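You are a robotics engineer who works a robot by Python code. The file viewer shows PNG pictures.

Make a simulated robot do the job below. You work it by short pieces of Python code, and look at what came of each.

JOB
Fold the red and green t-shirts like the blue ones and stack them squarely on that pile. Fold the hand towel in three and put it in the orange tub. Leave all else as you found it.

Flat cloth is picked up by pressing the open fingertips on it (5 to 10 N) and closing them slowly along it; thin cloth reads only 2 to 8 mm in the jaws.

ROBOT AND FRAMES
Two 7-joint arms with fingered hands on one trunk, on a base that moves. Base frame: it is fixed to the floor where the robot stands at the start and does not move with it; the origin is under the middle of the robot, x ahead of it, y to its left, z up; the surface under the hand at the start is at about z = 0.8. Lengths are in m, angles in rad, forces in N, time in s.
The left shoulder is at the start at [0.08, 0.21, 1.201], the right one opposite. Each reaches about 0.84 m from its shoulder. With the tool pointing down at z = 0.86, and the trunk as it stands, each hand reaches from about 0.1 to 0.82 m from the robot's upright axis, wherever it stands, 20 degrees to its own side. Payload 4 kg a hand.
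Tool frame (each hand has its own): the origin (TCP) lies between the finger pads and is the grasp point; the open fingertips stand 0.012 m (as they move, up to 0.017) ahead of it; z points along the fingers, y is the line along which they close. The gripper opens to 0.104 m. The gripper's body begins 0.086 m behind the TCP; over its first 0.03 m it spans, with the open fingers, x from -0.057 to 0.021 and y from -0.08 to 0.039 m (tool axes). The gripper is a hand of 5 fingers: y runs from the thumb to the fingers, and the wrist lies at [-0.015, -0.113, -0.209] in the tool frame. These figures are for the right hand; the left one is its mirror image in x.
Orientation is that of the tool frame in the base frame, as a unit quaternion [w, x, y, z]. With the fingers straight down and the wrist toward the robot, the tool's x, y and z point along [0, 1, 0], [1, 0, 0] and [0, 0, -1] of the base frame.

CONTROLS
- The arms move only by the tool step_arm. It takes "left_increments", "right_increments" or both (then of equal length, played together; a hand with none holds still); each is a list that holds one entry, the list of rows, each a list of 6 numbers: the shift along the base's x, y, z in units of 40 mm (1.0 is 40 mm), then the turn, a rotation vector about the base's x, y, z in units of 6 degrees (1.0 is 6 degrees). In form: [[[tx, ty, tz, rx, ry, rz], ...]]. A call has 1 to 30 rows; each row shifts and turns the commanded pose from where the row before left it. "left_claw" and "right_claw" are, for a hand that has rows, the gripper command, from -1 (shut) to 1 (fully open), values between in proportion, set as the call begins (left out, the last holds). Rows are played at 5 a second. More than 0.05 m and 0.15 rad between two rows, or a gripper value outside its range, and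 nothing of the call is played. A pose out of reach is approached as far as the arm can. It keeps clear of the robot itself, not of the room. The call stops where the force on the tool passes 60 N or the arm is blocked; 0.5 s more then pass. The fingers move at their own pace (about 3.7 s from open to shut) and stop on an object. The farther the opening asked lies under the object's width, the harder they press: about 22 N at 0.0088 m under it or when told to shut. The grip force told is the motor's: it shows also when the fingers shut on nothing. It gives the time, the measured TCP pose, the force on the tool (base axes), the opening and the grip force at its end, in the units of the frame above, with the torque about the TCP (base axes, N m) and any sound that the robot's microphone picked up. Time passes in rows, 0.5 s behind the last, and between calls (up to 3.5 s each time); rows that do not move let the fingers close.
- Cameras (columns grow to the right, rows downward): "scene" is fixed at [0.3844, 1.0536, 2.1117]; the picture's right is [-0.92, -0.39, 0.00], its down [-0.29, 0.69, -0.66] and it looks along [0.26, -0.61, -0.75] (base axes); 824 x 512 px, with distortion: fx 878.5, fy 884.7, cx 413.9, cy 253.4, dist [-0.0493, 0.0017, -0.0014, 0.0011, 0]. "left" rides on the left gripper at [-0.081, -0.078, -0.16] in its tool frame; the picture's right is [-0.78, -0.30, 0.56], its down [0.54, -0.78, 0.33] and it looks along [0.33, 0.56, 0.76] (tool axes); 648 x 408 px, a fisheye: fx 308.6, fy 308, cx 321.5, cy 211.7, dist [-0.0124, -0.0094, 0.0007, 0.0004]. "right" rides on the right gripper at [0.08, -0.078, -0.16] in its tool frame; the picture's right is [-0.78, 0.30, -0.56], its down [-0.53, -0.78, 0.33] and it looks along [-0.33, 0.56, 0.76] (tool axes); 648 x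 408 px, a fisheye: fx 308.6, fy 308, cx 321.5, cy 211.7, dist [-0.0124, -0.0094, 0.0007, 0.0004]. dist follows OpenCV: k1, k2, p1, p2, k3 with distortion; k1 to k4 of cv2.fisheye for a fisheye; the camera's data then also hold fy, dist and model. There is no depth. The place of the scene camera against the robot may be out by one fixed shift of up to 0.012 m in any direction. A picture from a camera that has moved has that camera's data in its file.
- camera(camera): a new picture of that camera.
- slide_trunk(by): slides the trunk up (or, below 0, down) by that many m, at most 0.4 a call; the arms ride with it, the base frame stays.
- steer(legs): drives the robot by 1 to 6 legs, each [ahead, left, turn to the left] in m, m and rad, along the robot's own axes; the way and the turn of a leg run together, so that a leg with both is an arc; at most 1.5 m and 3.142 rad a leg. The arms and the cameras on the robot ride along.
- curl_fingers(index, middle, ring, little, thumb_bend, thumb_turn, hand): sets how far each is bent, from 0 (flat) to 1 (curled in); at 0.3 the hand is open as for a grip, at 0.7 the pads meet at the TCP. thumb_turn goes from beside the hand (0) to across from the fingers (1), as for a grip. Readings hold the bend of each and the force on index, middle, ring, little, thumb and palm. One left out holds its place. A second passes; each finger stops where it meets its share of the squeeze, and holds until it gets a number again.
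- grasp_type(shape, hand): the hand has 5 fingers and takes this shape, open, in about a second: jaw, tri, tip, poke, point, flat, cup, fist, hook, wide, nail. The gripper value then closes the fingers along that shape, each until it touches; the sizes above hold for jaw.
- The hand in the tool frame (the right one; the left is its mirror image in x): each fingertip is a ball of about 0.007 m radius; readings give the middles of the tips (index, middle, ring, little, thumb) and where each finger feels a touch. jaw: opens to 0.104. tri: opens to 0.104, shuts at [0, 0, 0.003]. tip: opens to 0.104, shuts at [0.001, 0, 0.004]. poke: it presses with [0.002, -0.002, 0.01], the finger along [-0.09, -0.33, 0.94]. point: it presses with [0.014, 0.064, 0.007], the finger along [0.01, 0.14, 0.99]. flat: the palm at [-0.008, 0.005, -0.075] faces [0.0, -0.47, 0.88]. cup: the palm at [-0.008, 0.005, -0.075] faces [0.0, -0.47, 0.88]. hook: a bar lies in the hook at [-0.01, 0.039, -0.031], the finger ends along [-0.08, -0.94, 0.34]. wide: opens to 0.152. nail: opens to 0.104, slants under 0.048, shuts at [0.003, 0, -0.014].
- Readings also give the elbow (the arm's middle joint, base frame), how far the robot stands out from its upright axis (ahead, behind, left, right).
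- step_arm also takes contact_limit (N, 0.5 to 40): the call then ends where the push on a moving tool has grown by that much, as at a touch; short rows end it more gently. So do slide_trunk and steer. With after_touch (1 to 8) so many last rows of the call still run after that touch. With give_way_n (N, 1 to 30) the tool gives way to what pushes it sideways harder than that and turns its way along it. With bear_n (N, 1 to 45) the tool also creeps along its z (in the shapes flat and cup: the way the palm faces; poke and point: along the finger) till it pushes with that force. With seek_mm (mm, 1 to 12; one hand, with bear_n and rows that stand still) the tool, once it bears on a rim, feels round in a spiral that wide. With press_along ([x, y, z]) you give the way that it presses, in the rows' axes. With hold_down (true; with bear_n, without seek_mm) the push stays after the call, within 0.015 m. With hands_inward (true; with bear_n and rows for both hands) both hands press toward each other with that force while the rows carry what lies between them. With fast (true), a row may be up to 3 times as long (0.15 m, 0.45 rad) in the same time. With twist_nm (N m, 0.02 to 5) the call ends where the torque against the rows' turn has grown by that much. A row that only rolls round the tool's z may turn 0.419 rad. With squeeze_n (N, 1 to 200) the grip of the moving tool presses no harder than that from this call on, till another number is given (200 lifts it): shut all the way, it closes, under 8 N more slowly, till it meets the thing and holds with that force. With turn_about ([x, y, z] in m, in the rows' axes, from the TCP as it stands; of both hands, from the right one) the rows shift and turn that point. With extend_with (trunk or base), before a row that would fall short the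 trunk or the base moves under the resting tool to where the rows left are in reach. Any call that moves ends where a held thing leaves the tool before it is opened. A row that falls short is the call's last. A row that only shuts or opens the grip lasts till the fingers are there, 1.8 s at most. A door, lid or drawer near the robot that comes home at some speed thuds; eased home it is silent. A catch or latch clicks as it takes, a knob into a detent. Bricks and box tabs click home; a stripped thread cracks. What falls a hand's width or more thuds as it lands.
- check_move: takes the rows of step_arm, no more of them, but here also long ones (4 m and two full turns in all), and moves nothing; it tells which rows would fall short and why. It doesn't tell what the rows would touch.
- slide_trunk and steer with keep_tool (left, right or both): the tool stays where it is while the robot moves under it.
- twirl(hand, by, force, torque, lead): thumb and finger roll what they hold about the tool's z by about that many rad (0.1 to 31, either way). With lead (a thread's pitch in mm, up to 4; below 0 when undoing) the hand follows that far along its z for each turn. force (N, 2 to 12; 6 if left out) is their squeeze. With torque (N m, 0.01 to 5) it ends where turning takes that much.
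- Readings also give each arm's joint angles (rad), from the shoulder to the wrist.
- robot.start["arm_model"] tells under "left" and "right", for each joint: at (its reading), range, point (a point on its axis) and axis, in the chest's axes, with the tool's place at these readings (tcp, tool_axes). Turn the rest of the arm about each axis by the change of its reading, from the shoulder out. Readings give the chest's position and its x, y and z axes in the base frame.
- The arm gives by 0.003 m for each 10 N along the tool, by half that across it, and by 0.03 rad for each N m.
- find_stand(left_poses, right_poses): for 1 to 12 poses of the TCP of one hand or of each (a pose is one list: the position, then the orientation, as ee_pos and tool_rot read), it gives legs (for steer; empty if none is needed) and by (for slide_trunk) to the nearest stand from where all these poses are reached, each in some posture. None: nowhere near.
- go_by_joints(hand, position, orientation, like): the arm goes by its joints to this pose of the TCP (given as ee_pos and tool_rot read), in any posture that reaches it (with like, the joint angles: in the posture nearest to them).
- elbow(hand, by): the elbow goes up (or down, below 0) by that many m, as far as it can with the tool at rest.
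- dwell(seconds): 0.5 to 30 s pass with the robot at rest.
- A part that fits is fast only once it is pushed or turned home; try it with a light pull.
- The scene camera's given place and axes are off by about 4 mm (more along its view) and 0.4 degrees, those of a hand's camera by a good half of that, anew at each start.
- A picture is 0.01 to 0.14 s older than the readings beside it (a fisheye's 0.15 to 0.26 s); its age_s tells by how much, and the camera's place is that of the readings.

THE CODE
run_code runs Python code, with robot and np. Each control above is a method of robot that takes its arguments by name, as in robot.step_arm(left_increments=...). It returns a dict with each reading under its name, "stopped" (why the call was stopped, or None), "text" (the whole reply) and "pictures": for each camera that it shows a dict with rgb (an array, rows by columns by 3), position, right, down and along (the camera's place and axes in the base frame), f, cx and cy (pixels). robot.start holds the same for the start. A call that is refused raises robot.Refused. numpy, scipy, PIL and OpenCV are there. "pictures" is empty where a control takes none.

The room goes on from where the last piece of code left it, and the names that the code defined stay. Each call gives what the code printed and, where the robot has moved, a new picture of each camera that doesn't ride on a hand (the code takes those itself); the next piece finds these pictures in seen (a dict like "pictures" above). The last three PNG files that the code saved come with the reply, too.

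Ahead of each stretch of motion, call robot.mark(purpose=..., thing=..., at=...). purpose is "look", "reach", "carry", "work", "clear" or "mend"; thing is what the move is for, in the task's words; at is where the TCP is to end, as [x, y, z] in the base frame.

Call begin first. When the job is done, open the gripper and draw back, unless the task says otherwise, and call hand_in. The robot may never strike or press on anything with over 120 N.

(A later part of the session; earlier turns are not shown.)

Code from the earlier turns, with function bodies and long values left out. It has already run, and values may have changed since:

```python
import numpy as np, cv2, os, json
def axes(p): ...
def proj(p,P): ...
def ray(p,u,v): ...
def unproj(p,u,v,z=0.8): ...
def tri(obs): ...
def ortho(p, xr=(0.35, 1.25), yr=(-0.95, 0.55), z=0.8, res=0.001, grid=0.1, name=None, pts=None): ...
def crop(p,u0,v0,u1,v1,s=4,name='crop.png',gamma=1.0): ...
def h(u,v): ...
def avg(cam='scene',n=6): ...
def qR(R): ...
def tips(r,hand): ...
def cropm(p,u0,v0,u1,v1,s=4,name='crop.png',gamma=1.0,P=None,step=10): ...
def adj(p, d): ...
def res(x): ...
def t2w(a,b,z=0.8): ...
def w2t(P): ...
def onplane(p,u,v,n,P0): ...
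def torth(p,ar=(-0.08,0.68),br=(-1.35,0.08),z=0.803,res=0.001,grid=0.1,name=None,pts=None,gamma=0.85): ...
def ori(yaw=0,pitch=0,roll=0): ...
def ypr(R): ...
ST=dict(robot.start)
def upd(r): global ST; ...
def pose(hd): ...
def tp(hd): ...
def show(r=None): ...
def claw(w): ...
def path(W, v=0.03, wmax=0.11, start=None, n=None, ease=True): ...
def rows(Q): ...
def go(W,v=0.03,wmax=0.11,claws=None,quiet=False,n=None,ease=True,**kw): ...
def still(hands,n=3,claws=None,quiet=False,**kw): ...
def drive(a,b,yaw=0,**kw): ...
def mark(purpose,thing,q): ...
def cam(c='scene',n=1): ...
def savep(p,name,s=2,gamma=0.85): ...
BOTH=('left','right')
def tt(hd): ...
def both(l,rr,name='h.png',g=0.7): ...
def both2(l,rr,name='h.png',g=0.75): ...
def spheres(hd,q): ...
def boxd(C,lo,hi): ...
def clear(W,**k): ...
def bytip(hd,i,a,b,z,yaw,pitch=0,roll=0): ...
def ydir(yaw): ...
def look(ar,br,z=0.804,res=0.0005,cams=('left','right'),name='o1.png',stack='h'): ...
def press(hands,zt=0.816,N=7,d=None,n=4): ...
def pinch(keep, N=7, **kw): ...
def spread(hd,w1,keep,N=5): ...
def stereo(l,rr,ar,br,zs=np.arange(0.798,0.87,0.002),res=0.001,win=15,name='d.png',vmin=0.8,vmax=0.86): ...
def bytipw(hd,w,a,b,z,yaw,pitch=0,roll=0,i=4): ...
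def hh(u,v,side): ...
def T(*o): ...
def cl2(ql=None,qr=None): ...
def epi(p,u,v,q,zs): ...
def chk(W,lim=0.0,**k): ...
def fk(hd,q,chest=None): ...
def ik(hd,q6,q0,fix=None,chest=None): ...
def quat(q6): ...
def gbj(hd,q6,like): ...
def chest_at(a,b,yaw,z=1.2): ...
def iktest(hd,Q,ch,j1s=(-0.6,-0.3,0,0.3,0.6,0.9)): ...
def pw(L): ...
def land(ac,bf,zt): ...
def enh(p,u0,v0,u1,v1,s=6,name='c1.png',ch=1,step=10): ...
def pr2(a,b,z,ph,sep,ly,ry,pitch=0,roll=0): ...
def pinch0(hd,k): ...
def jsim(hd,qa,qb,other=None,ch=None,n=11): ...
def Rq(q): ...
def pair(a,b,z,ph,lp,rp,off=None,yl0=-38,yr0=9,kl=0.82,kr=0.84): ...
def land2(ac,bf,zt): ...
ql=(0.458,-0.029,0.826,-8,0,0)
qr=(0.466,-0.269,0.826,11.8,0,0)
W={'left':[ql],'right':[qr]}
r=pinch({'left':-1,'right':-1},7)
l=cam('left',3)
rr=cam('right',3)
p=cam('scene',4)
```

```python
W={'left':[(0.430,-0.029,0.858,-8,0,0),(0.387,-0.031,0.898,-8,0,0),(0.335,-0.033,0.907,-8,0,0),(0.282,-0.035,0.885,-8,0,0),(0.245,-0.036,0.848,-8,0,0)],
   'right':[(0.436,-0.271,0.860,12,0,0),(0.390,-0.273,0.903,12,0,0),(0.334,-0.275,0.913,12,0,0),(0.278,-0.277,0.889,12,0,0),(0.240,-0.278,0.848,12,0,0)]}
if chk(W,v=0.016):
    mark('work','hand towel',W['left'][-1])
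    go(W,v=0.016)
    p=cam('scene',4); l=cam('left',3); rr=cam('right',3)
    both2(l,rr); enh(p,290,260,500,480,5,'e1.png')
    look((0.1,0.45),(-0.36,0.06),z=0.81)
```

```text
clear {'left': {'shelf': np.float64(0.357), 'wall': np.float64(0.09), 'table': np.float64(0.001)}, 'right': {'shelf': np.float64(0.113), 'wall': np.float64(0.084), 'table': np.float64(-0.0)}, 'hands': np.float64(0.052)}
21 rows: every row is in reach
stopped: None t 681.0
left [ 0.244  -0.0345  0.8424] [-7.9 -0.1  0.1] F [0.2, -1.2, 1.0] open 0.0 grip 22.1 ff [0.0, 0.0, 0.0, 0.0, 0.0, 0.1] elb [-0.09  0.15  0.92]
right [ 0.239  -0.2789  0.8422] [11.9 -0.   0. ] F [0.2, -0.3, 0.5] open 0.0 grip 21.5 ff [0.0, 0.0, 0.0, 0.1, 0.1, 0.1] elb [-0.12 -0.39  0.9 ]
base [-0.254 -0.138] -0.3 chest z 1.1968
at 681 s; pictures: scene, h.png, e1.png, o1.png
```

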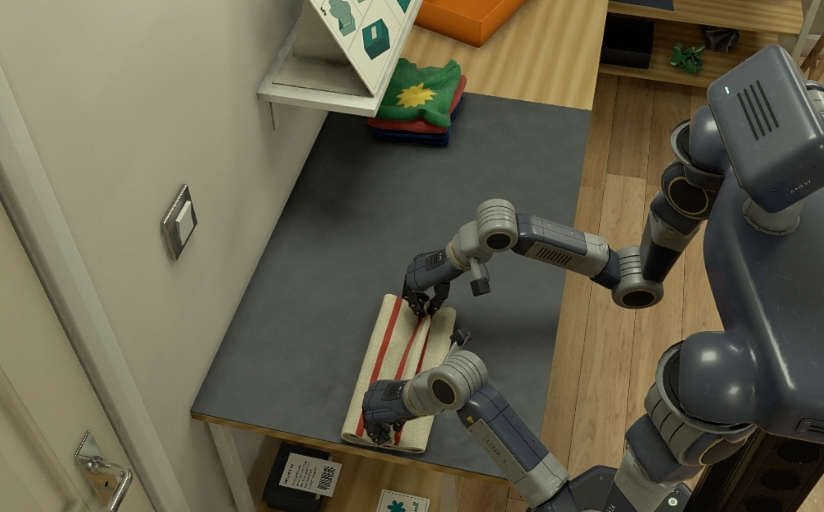

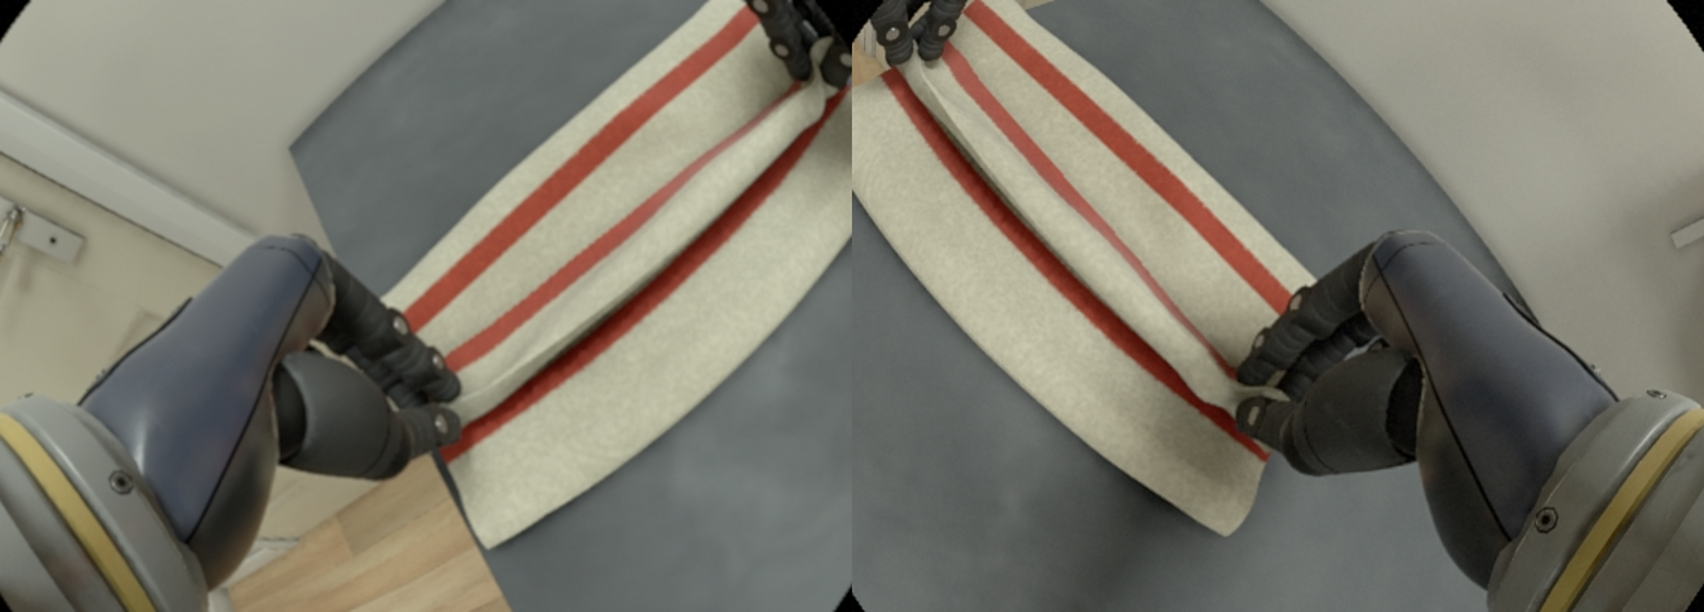

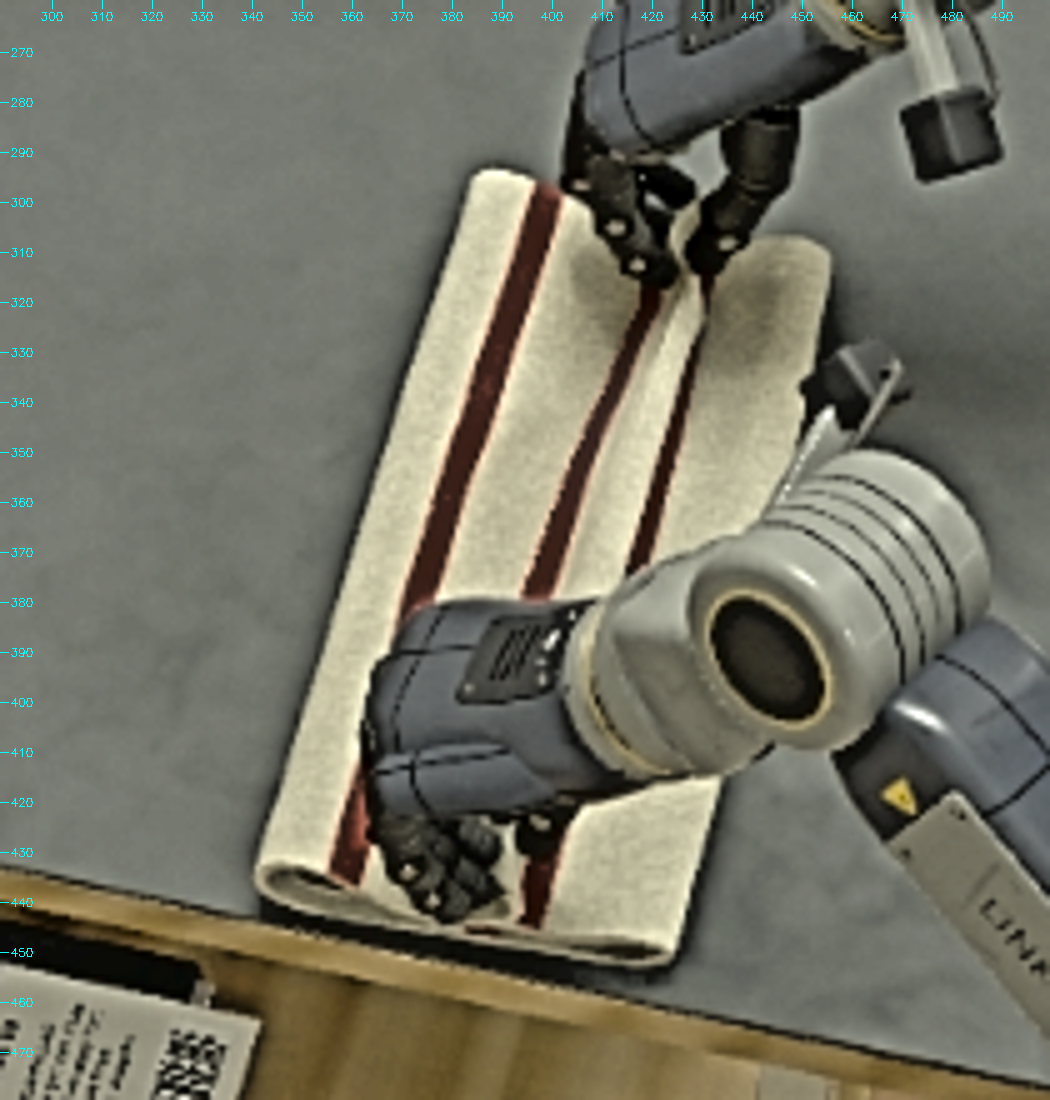

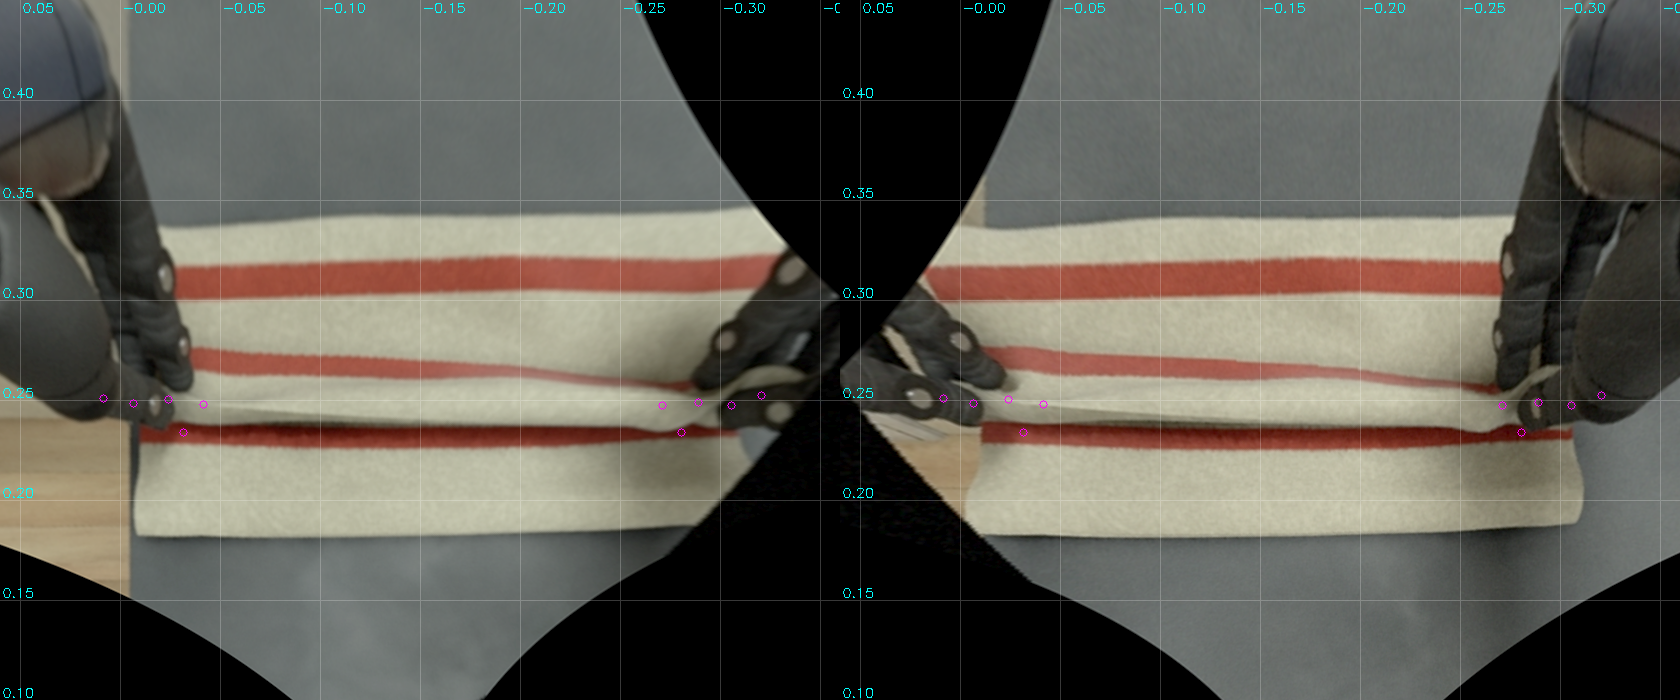

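```python
p=cam('scene',10); enh(p,332,410,437,462,12,'e1.png')
print('s2 right end',T((p,399,296),(l,40+752/1.5,8/1.5)))
for nm,(u,v) in {'roll top L':(346,431),'roll front L':(340.5,435),'roll bottom':(346,441),'near crease':(424.5,450)}.items():
    for z in (0.802,0.812,0.825): print(nm,z,w2t(unproj(p,u,v,z)).round(3))
print(ST['right_joint angles'],ST['left_joint angles'])
```

```text
s2 right end (array([ 0.2987, -0.3031,  0.8319]), [0.0005, 0.0005])
roll top L 0.802 [ 0.322 -0.022  0.802]
roll top L 0.812 [ 0.32  -0.017  0.812]
roll top L 0.825 [ 0.317 -0.01   0.825]
roll front L 0.802 [ 0.329 -0.013  0.802]
roll front L 0.812 [ 0.327 -0.007  0.812]
roll front L 0.825 [ 0.324 -0.     0.825]
roll bottom 0.802 [ 0.317 -0.004  0.802]
roll bottom 0.812 [0.314 0.001 0.812]
roll bottom 0.825 [0.312 0.008 0.825]
near crease 0.802 [ 0.184 -0.018  0.802]
near crease 0.812 [ 0.183 -0.013  0.812]
near crease 0.825 [ 0.182 -0.006  0.825]
[0.466, 0.271, -0.668, 1.815, 0.147, -1.377, 0.054] [0.586, 0.419, -1.04, 1.778, 0.127, -1.381, 0.407]
at 681 s; pictures: e1.png
```

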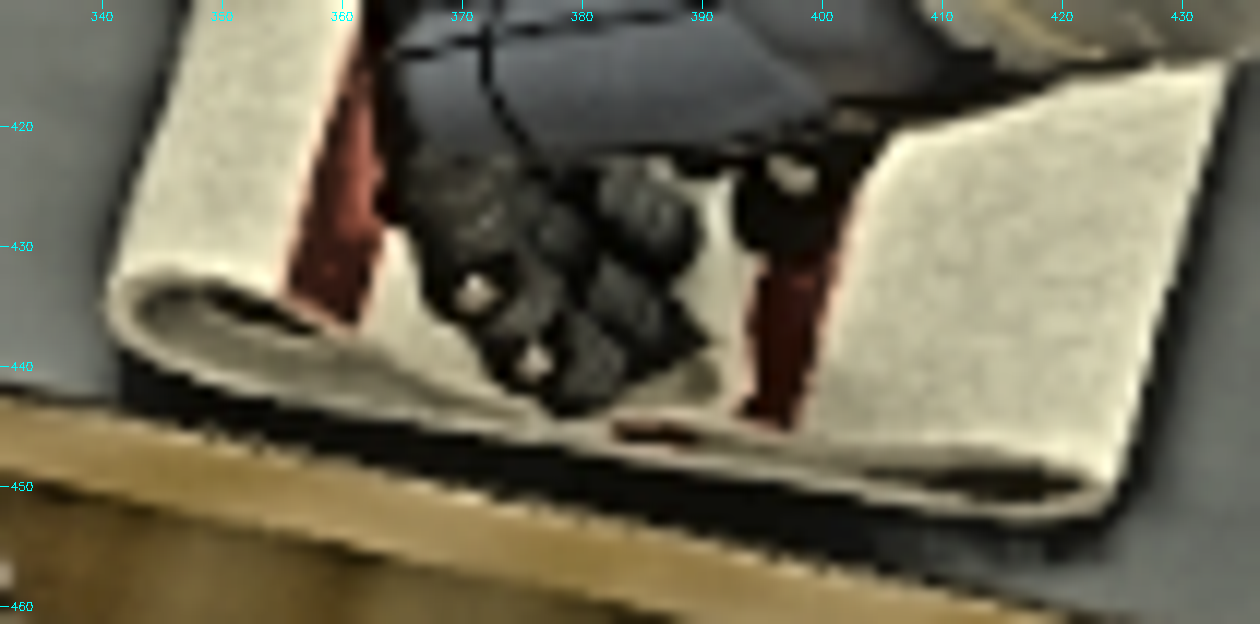

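```python
W={'left':[(0.263,-0.035,0.846,-8,0,0)],'right':[(0.255,-0.279,0.846,12,0,0)]}
mark('work','hand towel',W['left'][-1])
go(W,n=3,quiet=True)
mark('clear','hand towel',W['left'][-1])
W={'left':[(0.260,-0.035,0.848,-8,0,0)],'right':[(0.252,-0.279,0.848,12,0,0)]}
go(W,n=8,claws={'left':claw(0.06),'right':claw(0.06)})
p=cam('scene',6); l=cam('left',3); rr=cam('right',3)
both2(l,rr); enh(p,290,260,500,480,5,'e1.png')
look((0.1,0.45),(-0.36,0.06),z=0.812)
```

```text
stopped: None t 684.8
left [ 0.2604 -0.035   0.848 ] [-7.9 -0.2  0.1] F [-0.7, 1.1, -1.3] open 0.0592 grip 0.0 ff [0.1, 0.0, 0.0, 0.0, 0.0, 0.0] elb [-0.07  0.15  0.93]
right [ 0.252  -0.2791  0.8477] [11.9 -0.2  0. ] F [0.2, 0.2, 0.1] open 0.0589 grip 0.1 ff [0.0, 0.1, 0.1, 0.0, 0.1, 0.0] elb [-0.11 -0.39  0.91]
base [-0.254 -0.138] -0.3 chest z 1.1968
at 685 s; pictures: scene, h.png, e1.png, o1.png
```

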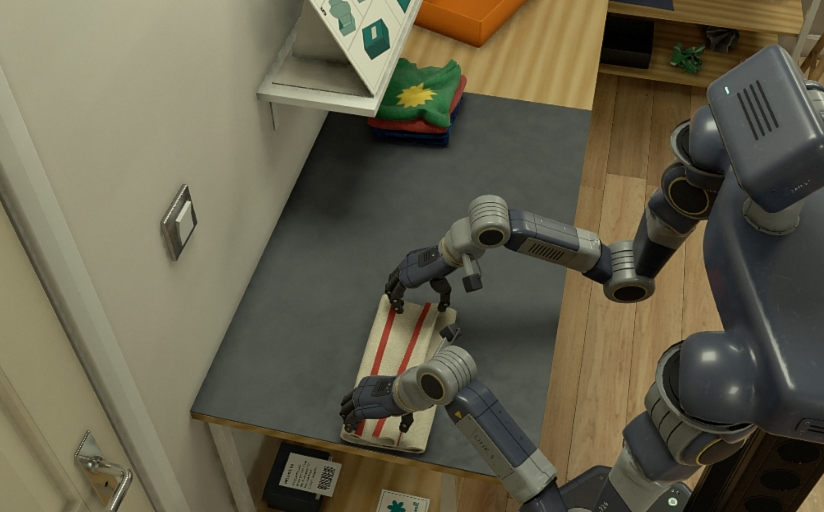

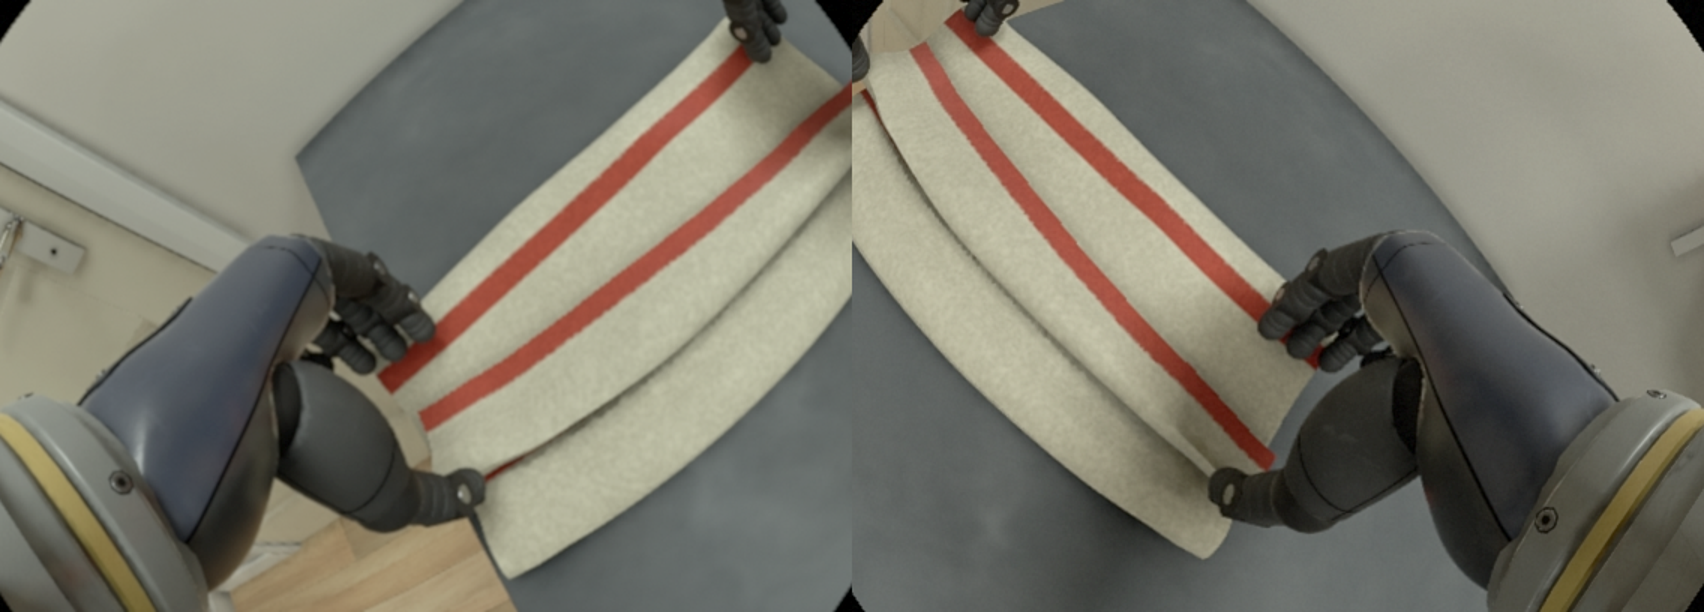

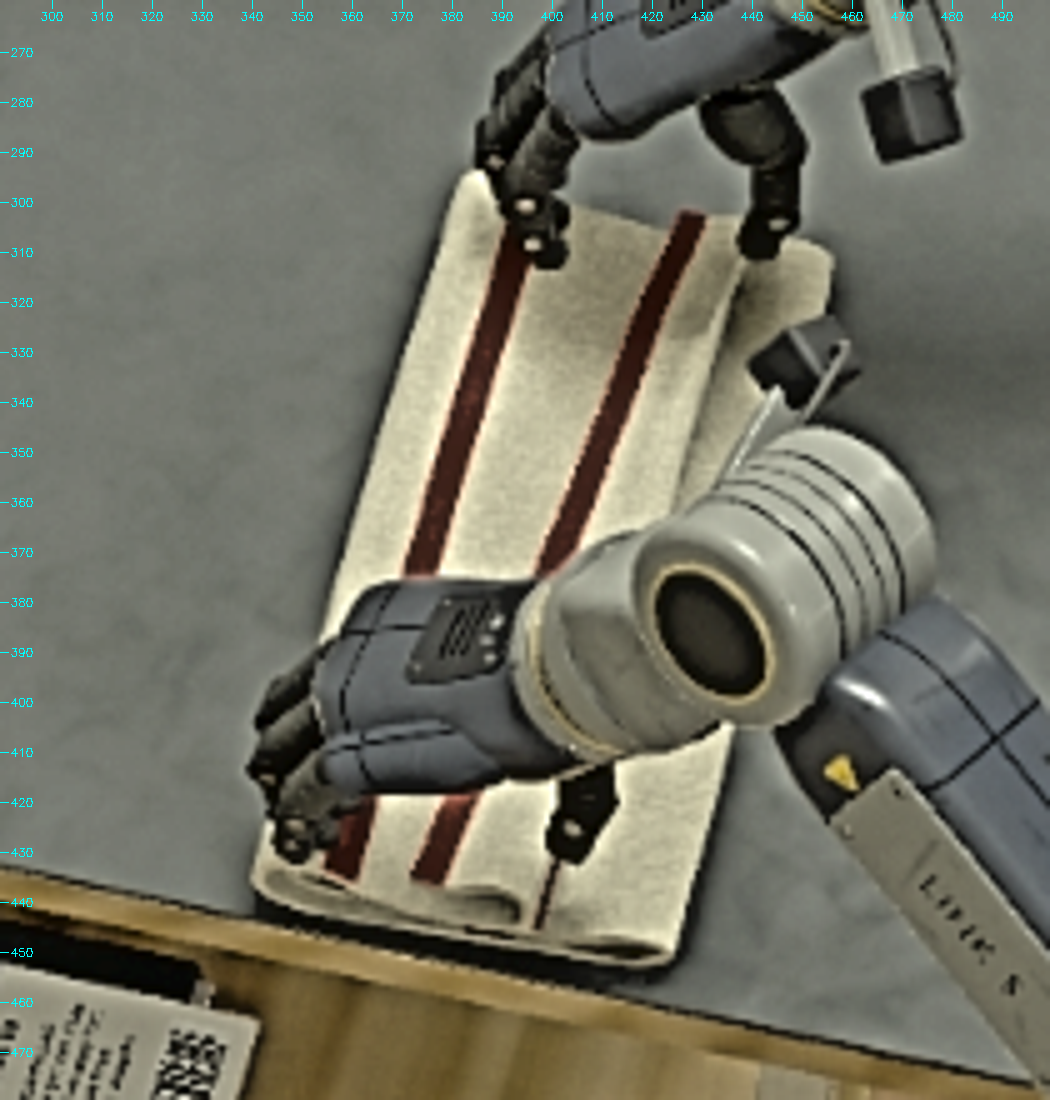

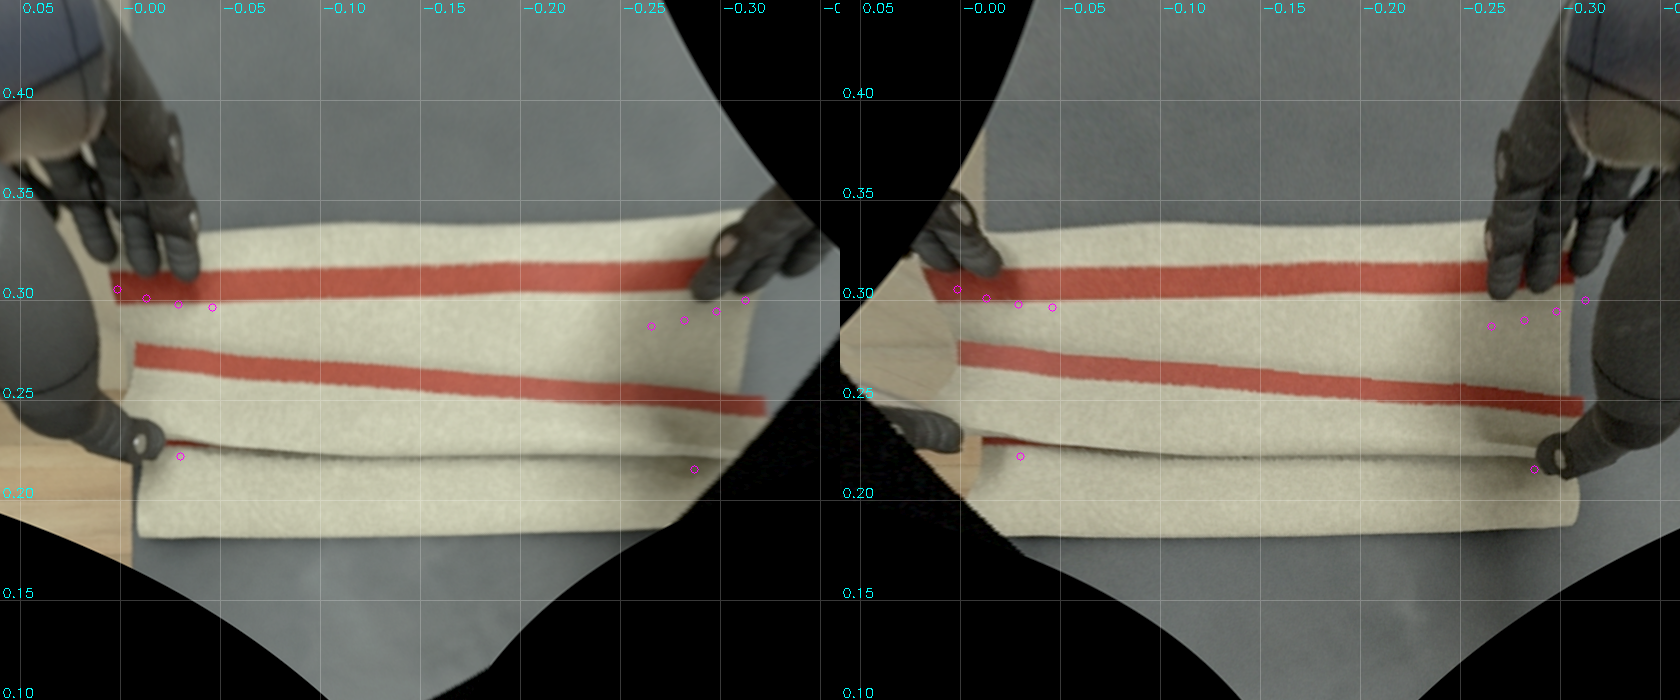

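```python
print('lip stripe L',T((l,323,280.5),(rr,83.5,31.5),(p,375,435.5)))
print('lip stripe R',T((rr,319,308),(p,428,302)))
print('s2 L',T((l,296,255),(rr,109,11),(p,358,434.5)))
print(tt('left').round(3)); print(tt('right').round(3))
enh(p,332,410,437,462,12,'e1.png')
```

```text
lip stripe L (array([ 0.2672, -0.0139,  0.8229]), [0.0005, 0.0006, 0.0008])
lip stripe R (array([ 0.2425, -0.3052,  0.8258]), [0.0017, 0.0017])
s2 L (array([ 0.2956, -0.0065,  0.8281]), [0.0006, 0.001, 0.0007])
[[ 0.296 -0.046  0.843]
 [ 0.298 -0.029  0.843]
 [ 0.301 -0.013  0.847]
 [ 0.306  0.001  0.86 ]
 [ 0.222 -0.03   0.845]]
[[ 0.287 -0.265  0.843]
 [ 0.29  -0.282  0.843]
 [ 0.294 -0.298  0.848]
 [ 0.3   -0.313  0.859]
 [ 0.215 -0.287  0.845]]
at 685 s; pictures: e1.png
```

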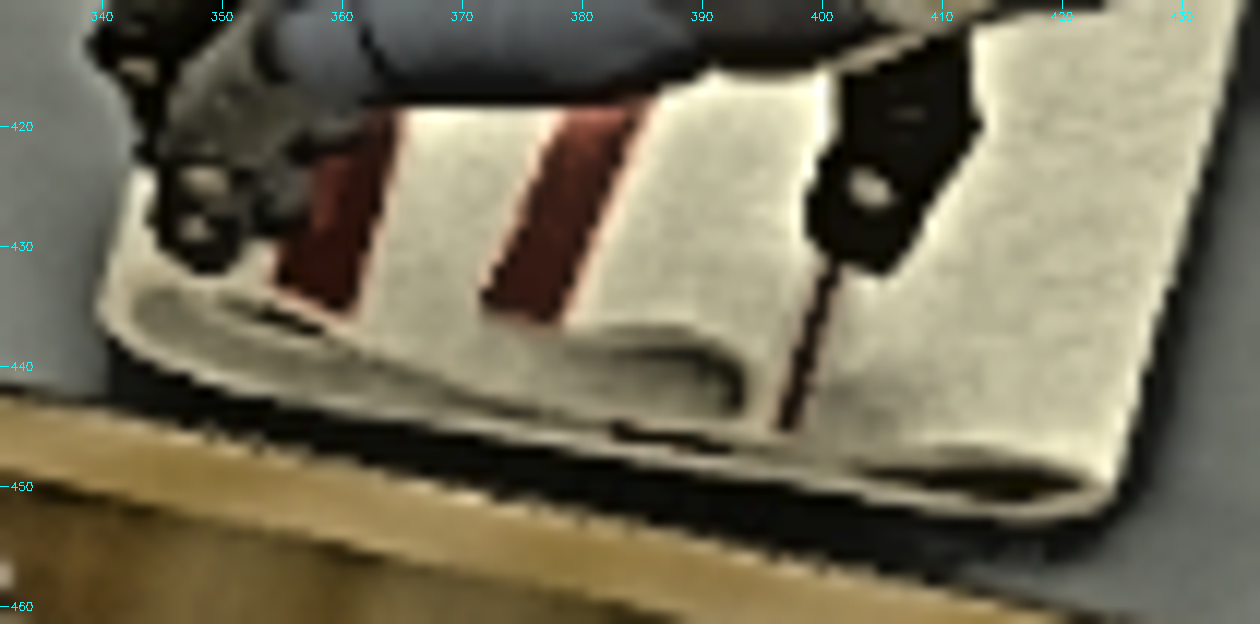

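```python
W={'left':[(0.248,-0.037,0.8355,-8,-10,0),(0.210,-0.038,0.8355,-8,-11,0),(0.178,-0.039,0.839,-8,-12,0),(0.172,-0.039,0.858,-8,-12,0)],
   'right':[(0.229,-0.278,0.8365,12,-10,0),(0.201,-0.279,0.8365,12,-11,0),(0.177,-0.280,0.839,12,-12,0),(0.173,-0.280,0.858,12,-12,0)]}
if chk(W,v=0.009,wmax=0.06):
    mark('work','hand towel',W['left'][-1])
    go(W,v=0.009,wmax=0.06)
    p=cam('scene',6); l=cam('left',3); rr=cam('right',3)
    both2(l,rr); enh(p,290,260,500,480,5,'e1.png')
    look((0.1,0.45),(-0.36,0.06),z=0.815)
    print(ST['right_joint angles'],ST['left_joint angles'])
```

```text
clear {'left': {'shelf': np.float64(0.393), 'wall': np.float64(0.267), 'table': np.float64(0.018)}, 'right': {'shelf': np.float64(0.214), 'wall': np.float64(0.276), 'table': np.float64(0.019)}, 'hands': np.float64(0.038)}
15 rows: every row is in reach
stopped: None t 688.3
left [ 0.1714 -0.0392  0.8582] [ -8.2 -11.7  -0.2] F [0.4, -0.2, -1.2] open 0.0592 grip 0.0 ff [0.1, 0.0, 0.0, 0.1, 0.0, 0.0] elb [-0.09  0.15  0.92]
right [ 0.1728 -0.2804  0.8582] [ 12.2 -11.7  -0.1] F [2.1, -1.7, -0.6] open 0.0589 grip 0.0 ff [0.1, 0.0, 0.0, 0.1, 0.1, 0.0] elb [-0.12 -0.39  0.9 ]
base [-0.254 -0.138] -0.3 chest z 1.1968
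[0.436, 0.279, -0.665, 1.946, 0.155, -1.717, 0.091] [0.56, 0.421, -1.042, 1.922, 0.204, -1.71, 0.449]
at 688 s; pictures: scene, h.png, e1.png, o1.png
```

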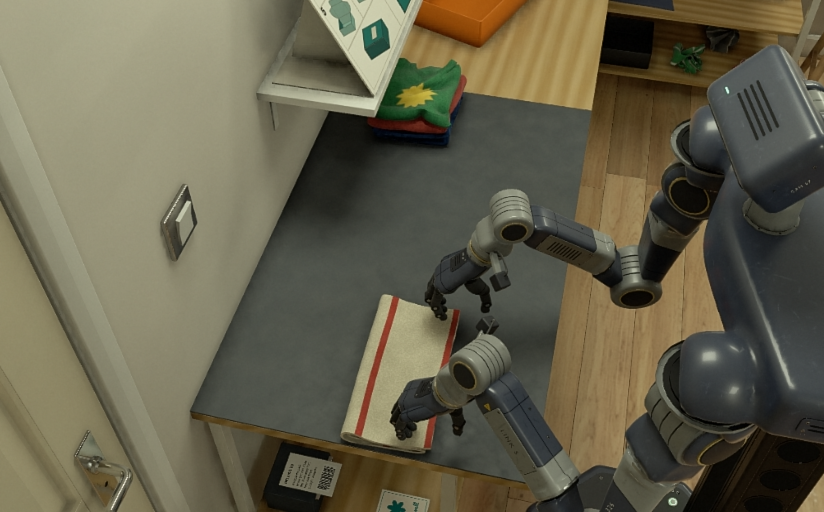

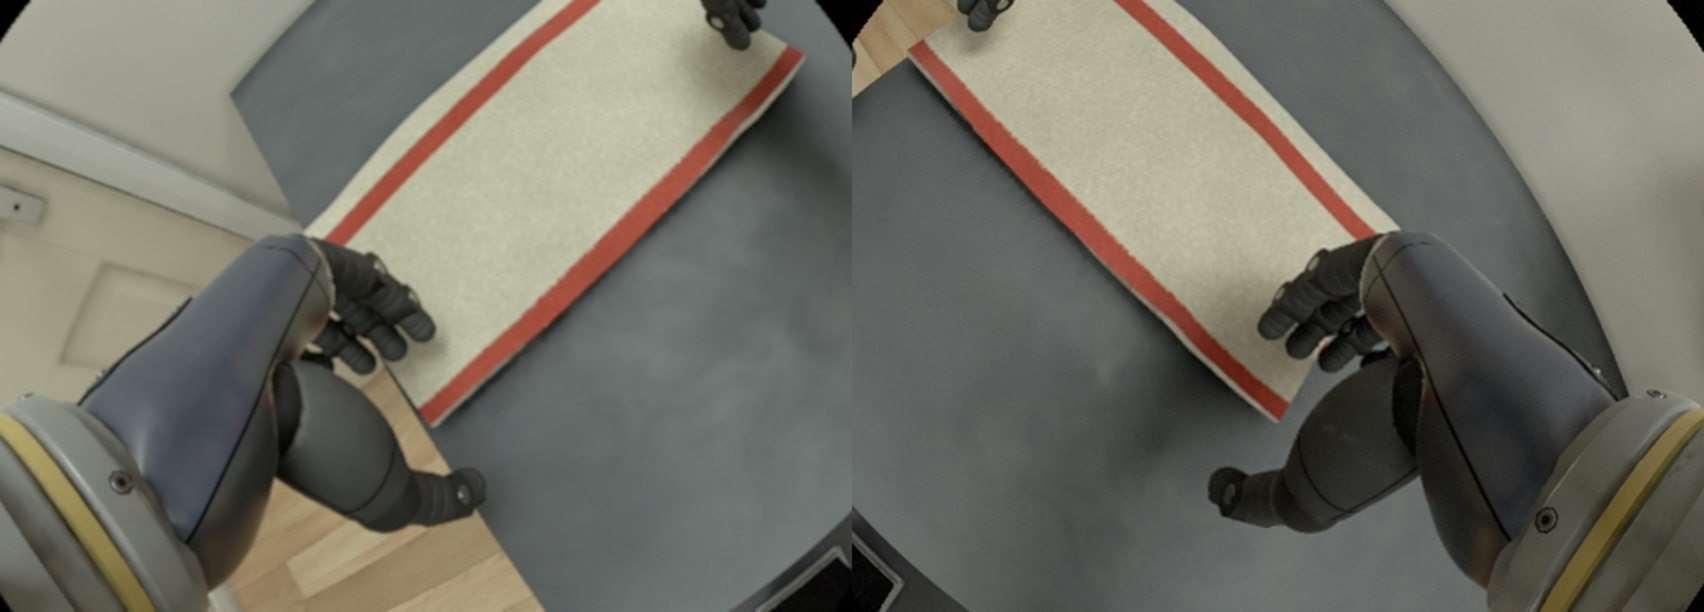

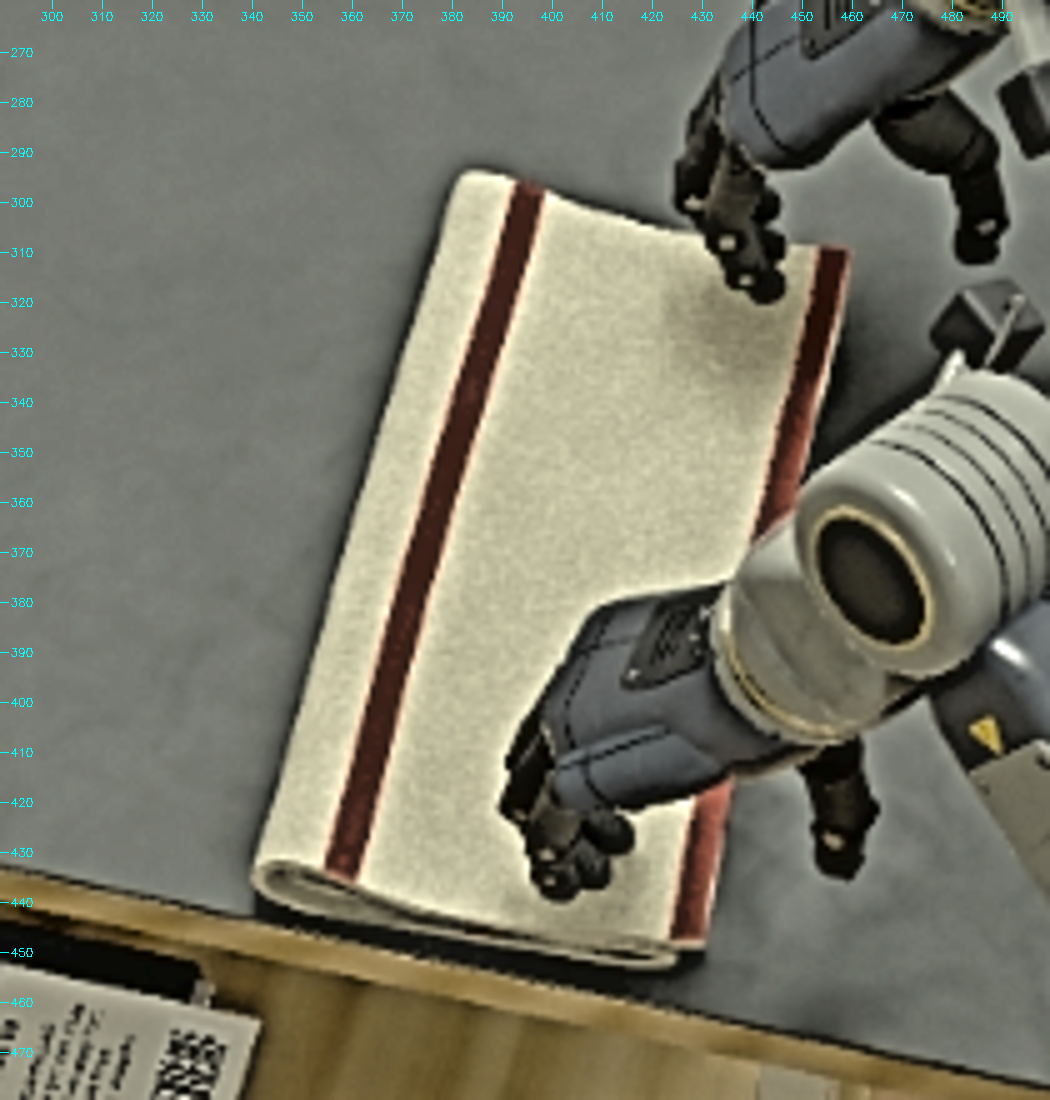

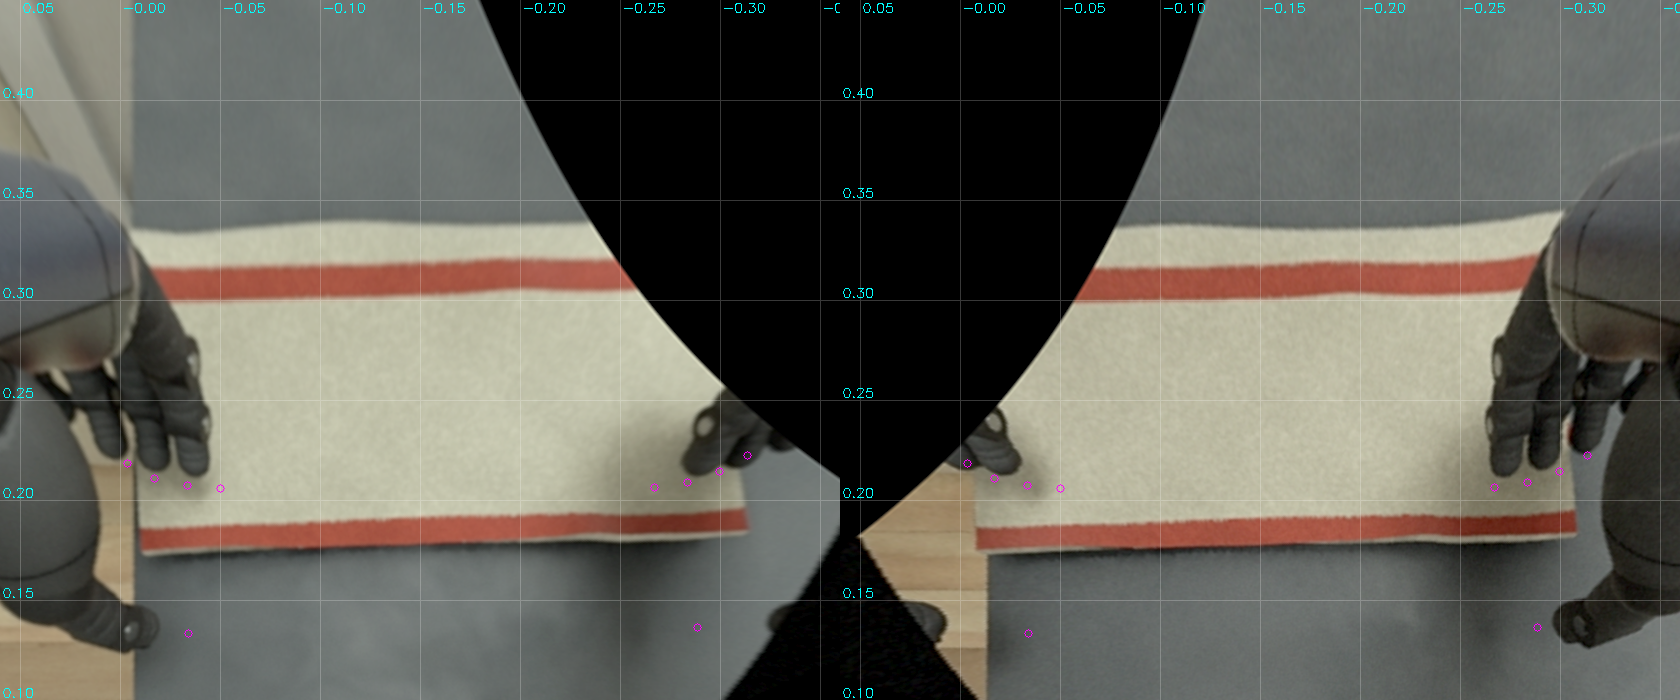

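```python
TUB=dict(c=np.array([0.354,-1.38]),yaw=-19.5,hw=0.12,hl=0.19,zr=0.875,th=0.006)
def tubuv(P):
    y=np.radians(TUB['yaw']); d=np.atleast_2d(P)[:,:2]-TUB['c']
    return np.c_[d@[np.cos(y),np.sin(y)],d@[-np.sin(y),np.cos(y)],np.atleast_2d(P)[:,2]]
def tubab(u,v):
    y=np.radians(TUB['yaw']); return TUB['c']+u*np.array([np.cos(y),np.sin(y)])+v*np.array([-np.sin(y),np.cos(y)])
def tubcl(hd,q):
    C,rad=spheres(hd,q); U=tubuv(C); hw,hl,zr,th=TUB['hw'],TUB['hl'],TUB['zr'],TUB['th']
    B={'near':([-hw,-hl,0.8],[-hw+th,hl,zr]),'far':([hw-th,-hl,0.8],[hw,hl,zr]),'L':([-hw,hl-th,0.8],[hw,hl,zr]),'R':([-hw,-hl,0.8],[hw,-hl+th,zr])}
    return {k:round(float((boxd(U,np.array(a),np.array(b))-rad).min()),3) for k,(a,b) in B.items()}
def tq(u,v,z,sep,y=11,pitch=0,roll=0):
    a,b=tubab(u,v); return pr2(a,b,z,TUB['yaw'],sep,-y,y,pitch,roll)
for sep,y,pi_,ro in [(0.217,11,5,4),(0.217,11,5,0),(0.21,12,5,3),(0.217,11,-8,4),(0.217,11,15,0),(0.225,11,5,0)]:
    q=tq(0.025,0,0.825,sep,y,pi_,ro); print(sep,y,pi_,ro,tubcl('left',q[0]),cl2(*q))
p=cam('scene',6)
print('crest L',w2t(unproj(p,340,436,0.815)).round(3),'crest R',w2t(unproj(p,380,298,0.82)).round(3))
```

```text
0.217 11 5 4 {'near': 0.065, 'far': 0.021, 'L': 0.018, 'R': 0.238} [0.198 0.116 0.457 0.196 0.058 4.    4.   ]
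0.217 11 5 0 {'near': 0.065, 'far': 0.021, 'L': 0.021, 'R': 0.225} [0.211 0.118 0.447 0.196 0.035 4.    4.   ]
0.21 12 5 3 {'near': 0.065, 'far': 0.021, 'L': 0.023, 'R': 0.233} [0.202 0.118 0.452 0.195 0.049 4.    4.   ]
0.217 11 -8 4 {'near': 0.081, 'far': 0.01, 'L': 0.02, 'R': 0.239} [0.209 0.107 0.451 0.185 0.043 4.    4.   ]
0.217 11 15 0 {'near': 0.039, 'far': 0.032, 'L': 0.02, 'R': 0.223} [0.213 0.126 0.455 0.205 0.045 4.    4.   ]
0.225 11 5 0 {'near': 0.065, 'far': 0.021, 'L': 0.017, 'R': 0.229} [0.207 0.117 0.45  0.197 0.043 4.    4.   ]
crest L [ 0.326 -0.004  0.815] crest R [ 0.335 -0.3    0.82 ]
at 688 s; pictures: none, as the robot has not moved
```

```python
w=0.054
ql=bytipw('left',w,0.277,-0.040,0.829,-9,-8,-3,i=4); qr=bytipw('right',w,0.284,-0.268,0.829,13,-8,3,i=4)
print(np.round(ql,3),np.round(qr,3))
W={'left':[(0.25,-0.043,0.860,-9,-10,-2),(ql[0]-0.003,ql[1],0.852,*ql[3:]),ql],'right':[(0.255,-0.270,0.860,13,-10,2),(qr[0]-0.003,qr[1],0.852,*qr[3:]),qr]}
if chk(W,v=0.022):
    mark('reach','hand towel',ql)
    go(W,v=0.022,claws={'left':claw(w),'right':claw(w)})
    print(tt('left').round(3)); print(tt('right').round(3))
    l=cam('left',3); rr=cam('right',3); both2(l,rr)
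    p=cam('scene',6); enh(p,290,260,500,480,5,'e1.png')
```

```text
[ 0.311 -0.045  0.827 -9.    -8.    -3.   ] [ 0.317 -0.26   0.827 13.    -8.     3.   ]
clear {'left': {'shelf': np.float64(0.371), 'wall': np.float64(0.211), 'table': np.float64(0.01)}, 'right': {'shelf': np.float64(0.159), 'wall': np.float64(0.204), 'table': np.float64(0.01)}, 'hands': np.float64(0.036)}
9 rows: every row is in reach
stopped: None t 690.5
left [ 0.3114 -0.0447  0.8269] [-9.1 -8.1 -3. ] F [-0.8, -0.1, 0.8] open 0.0536 grip 0.0 ff [0.1, 0.0, 0.0, 0.1, 0.0, 0.0] elb [-0.01  0.15  0.96]
right [ 0.318  -0.2604  0.827 ] [12.9 -8.4  3.1] F [0.7, -1.0, 0.8] open 0.0536 grip 0.0 ff [0.0, 0.0, 0.1, 0.0, 0.1, 0.0] elb [-0.02 -0.41  0.94]
base [-0.254 -0.138] -0.3 chest z 1.1965
[[ 0.343 -0.056  0.818]
 [ 0.346 -0.039  0.818]
 [ 0.35  -0.024  0.82 ]
 [ 0.355 -0.009  0.832]
 [ 0.277 -0.039  0.829]]
[[ 0.348 -0.247  0.819]
 [ 0.353 -0.264  0.817]
 [ 0.357 -0.28   0.82 ]
 [ 0.364 -0.294  0.831]
 [ 0.284 -0.268  0.829]]
at 691 s; pictures: scene, h.png, e1.png
```

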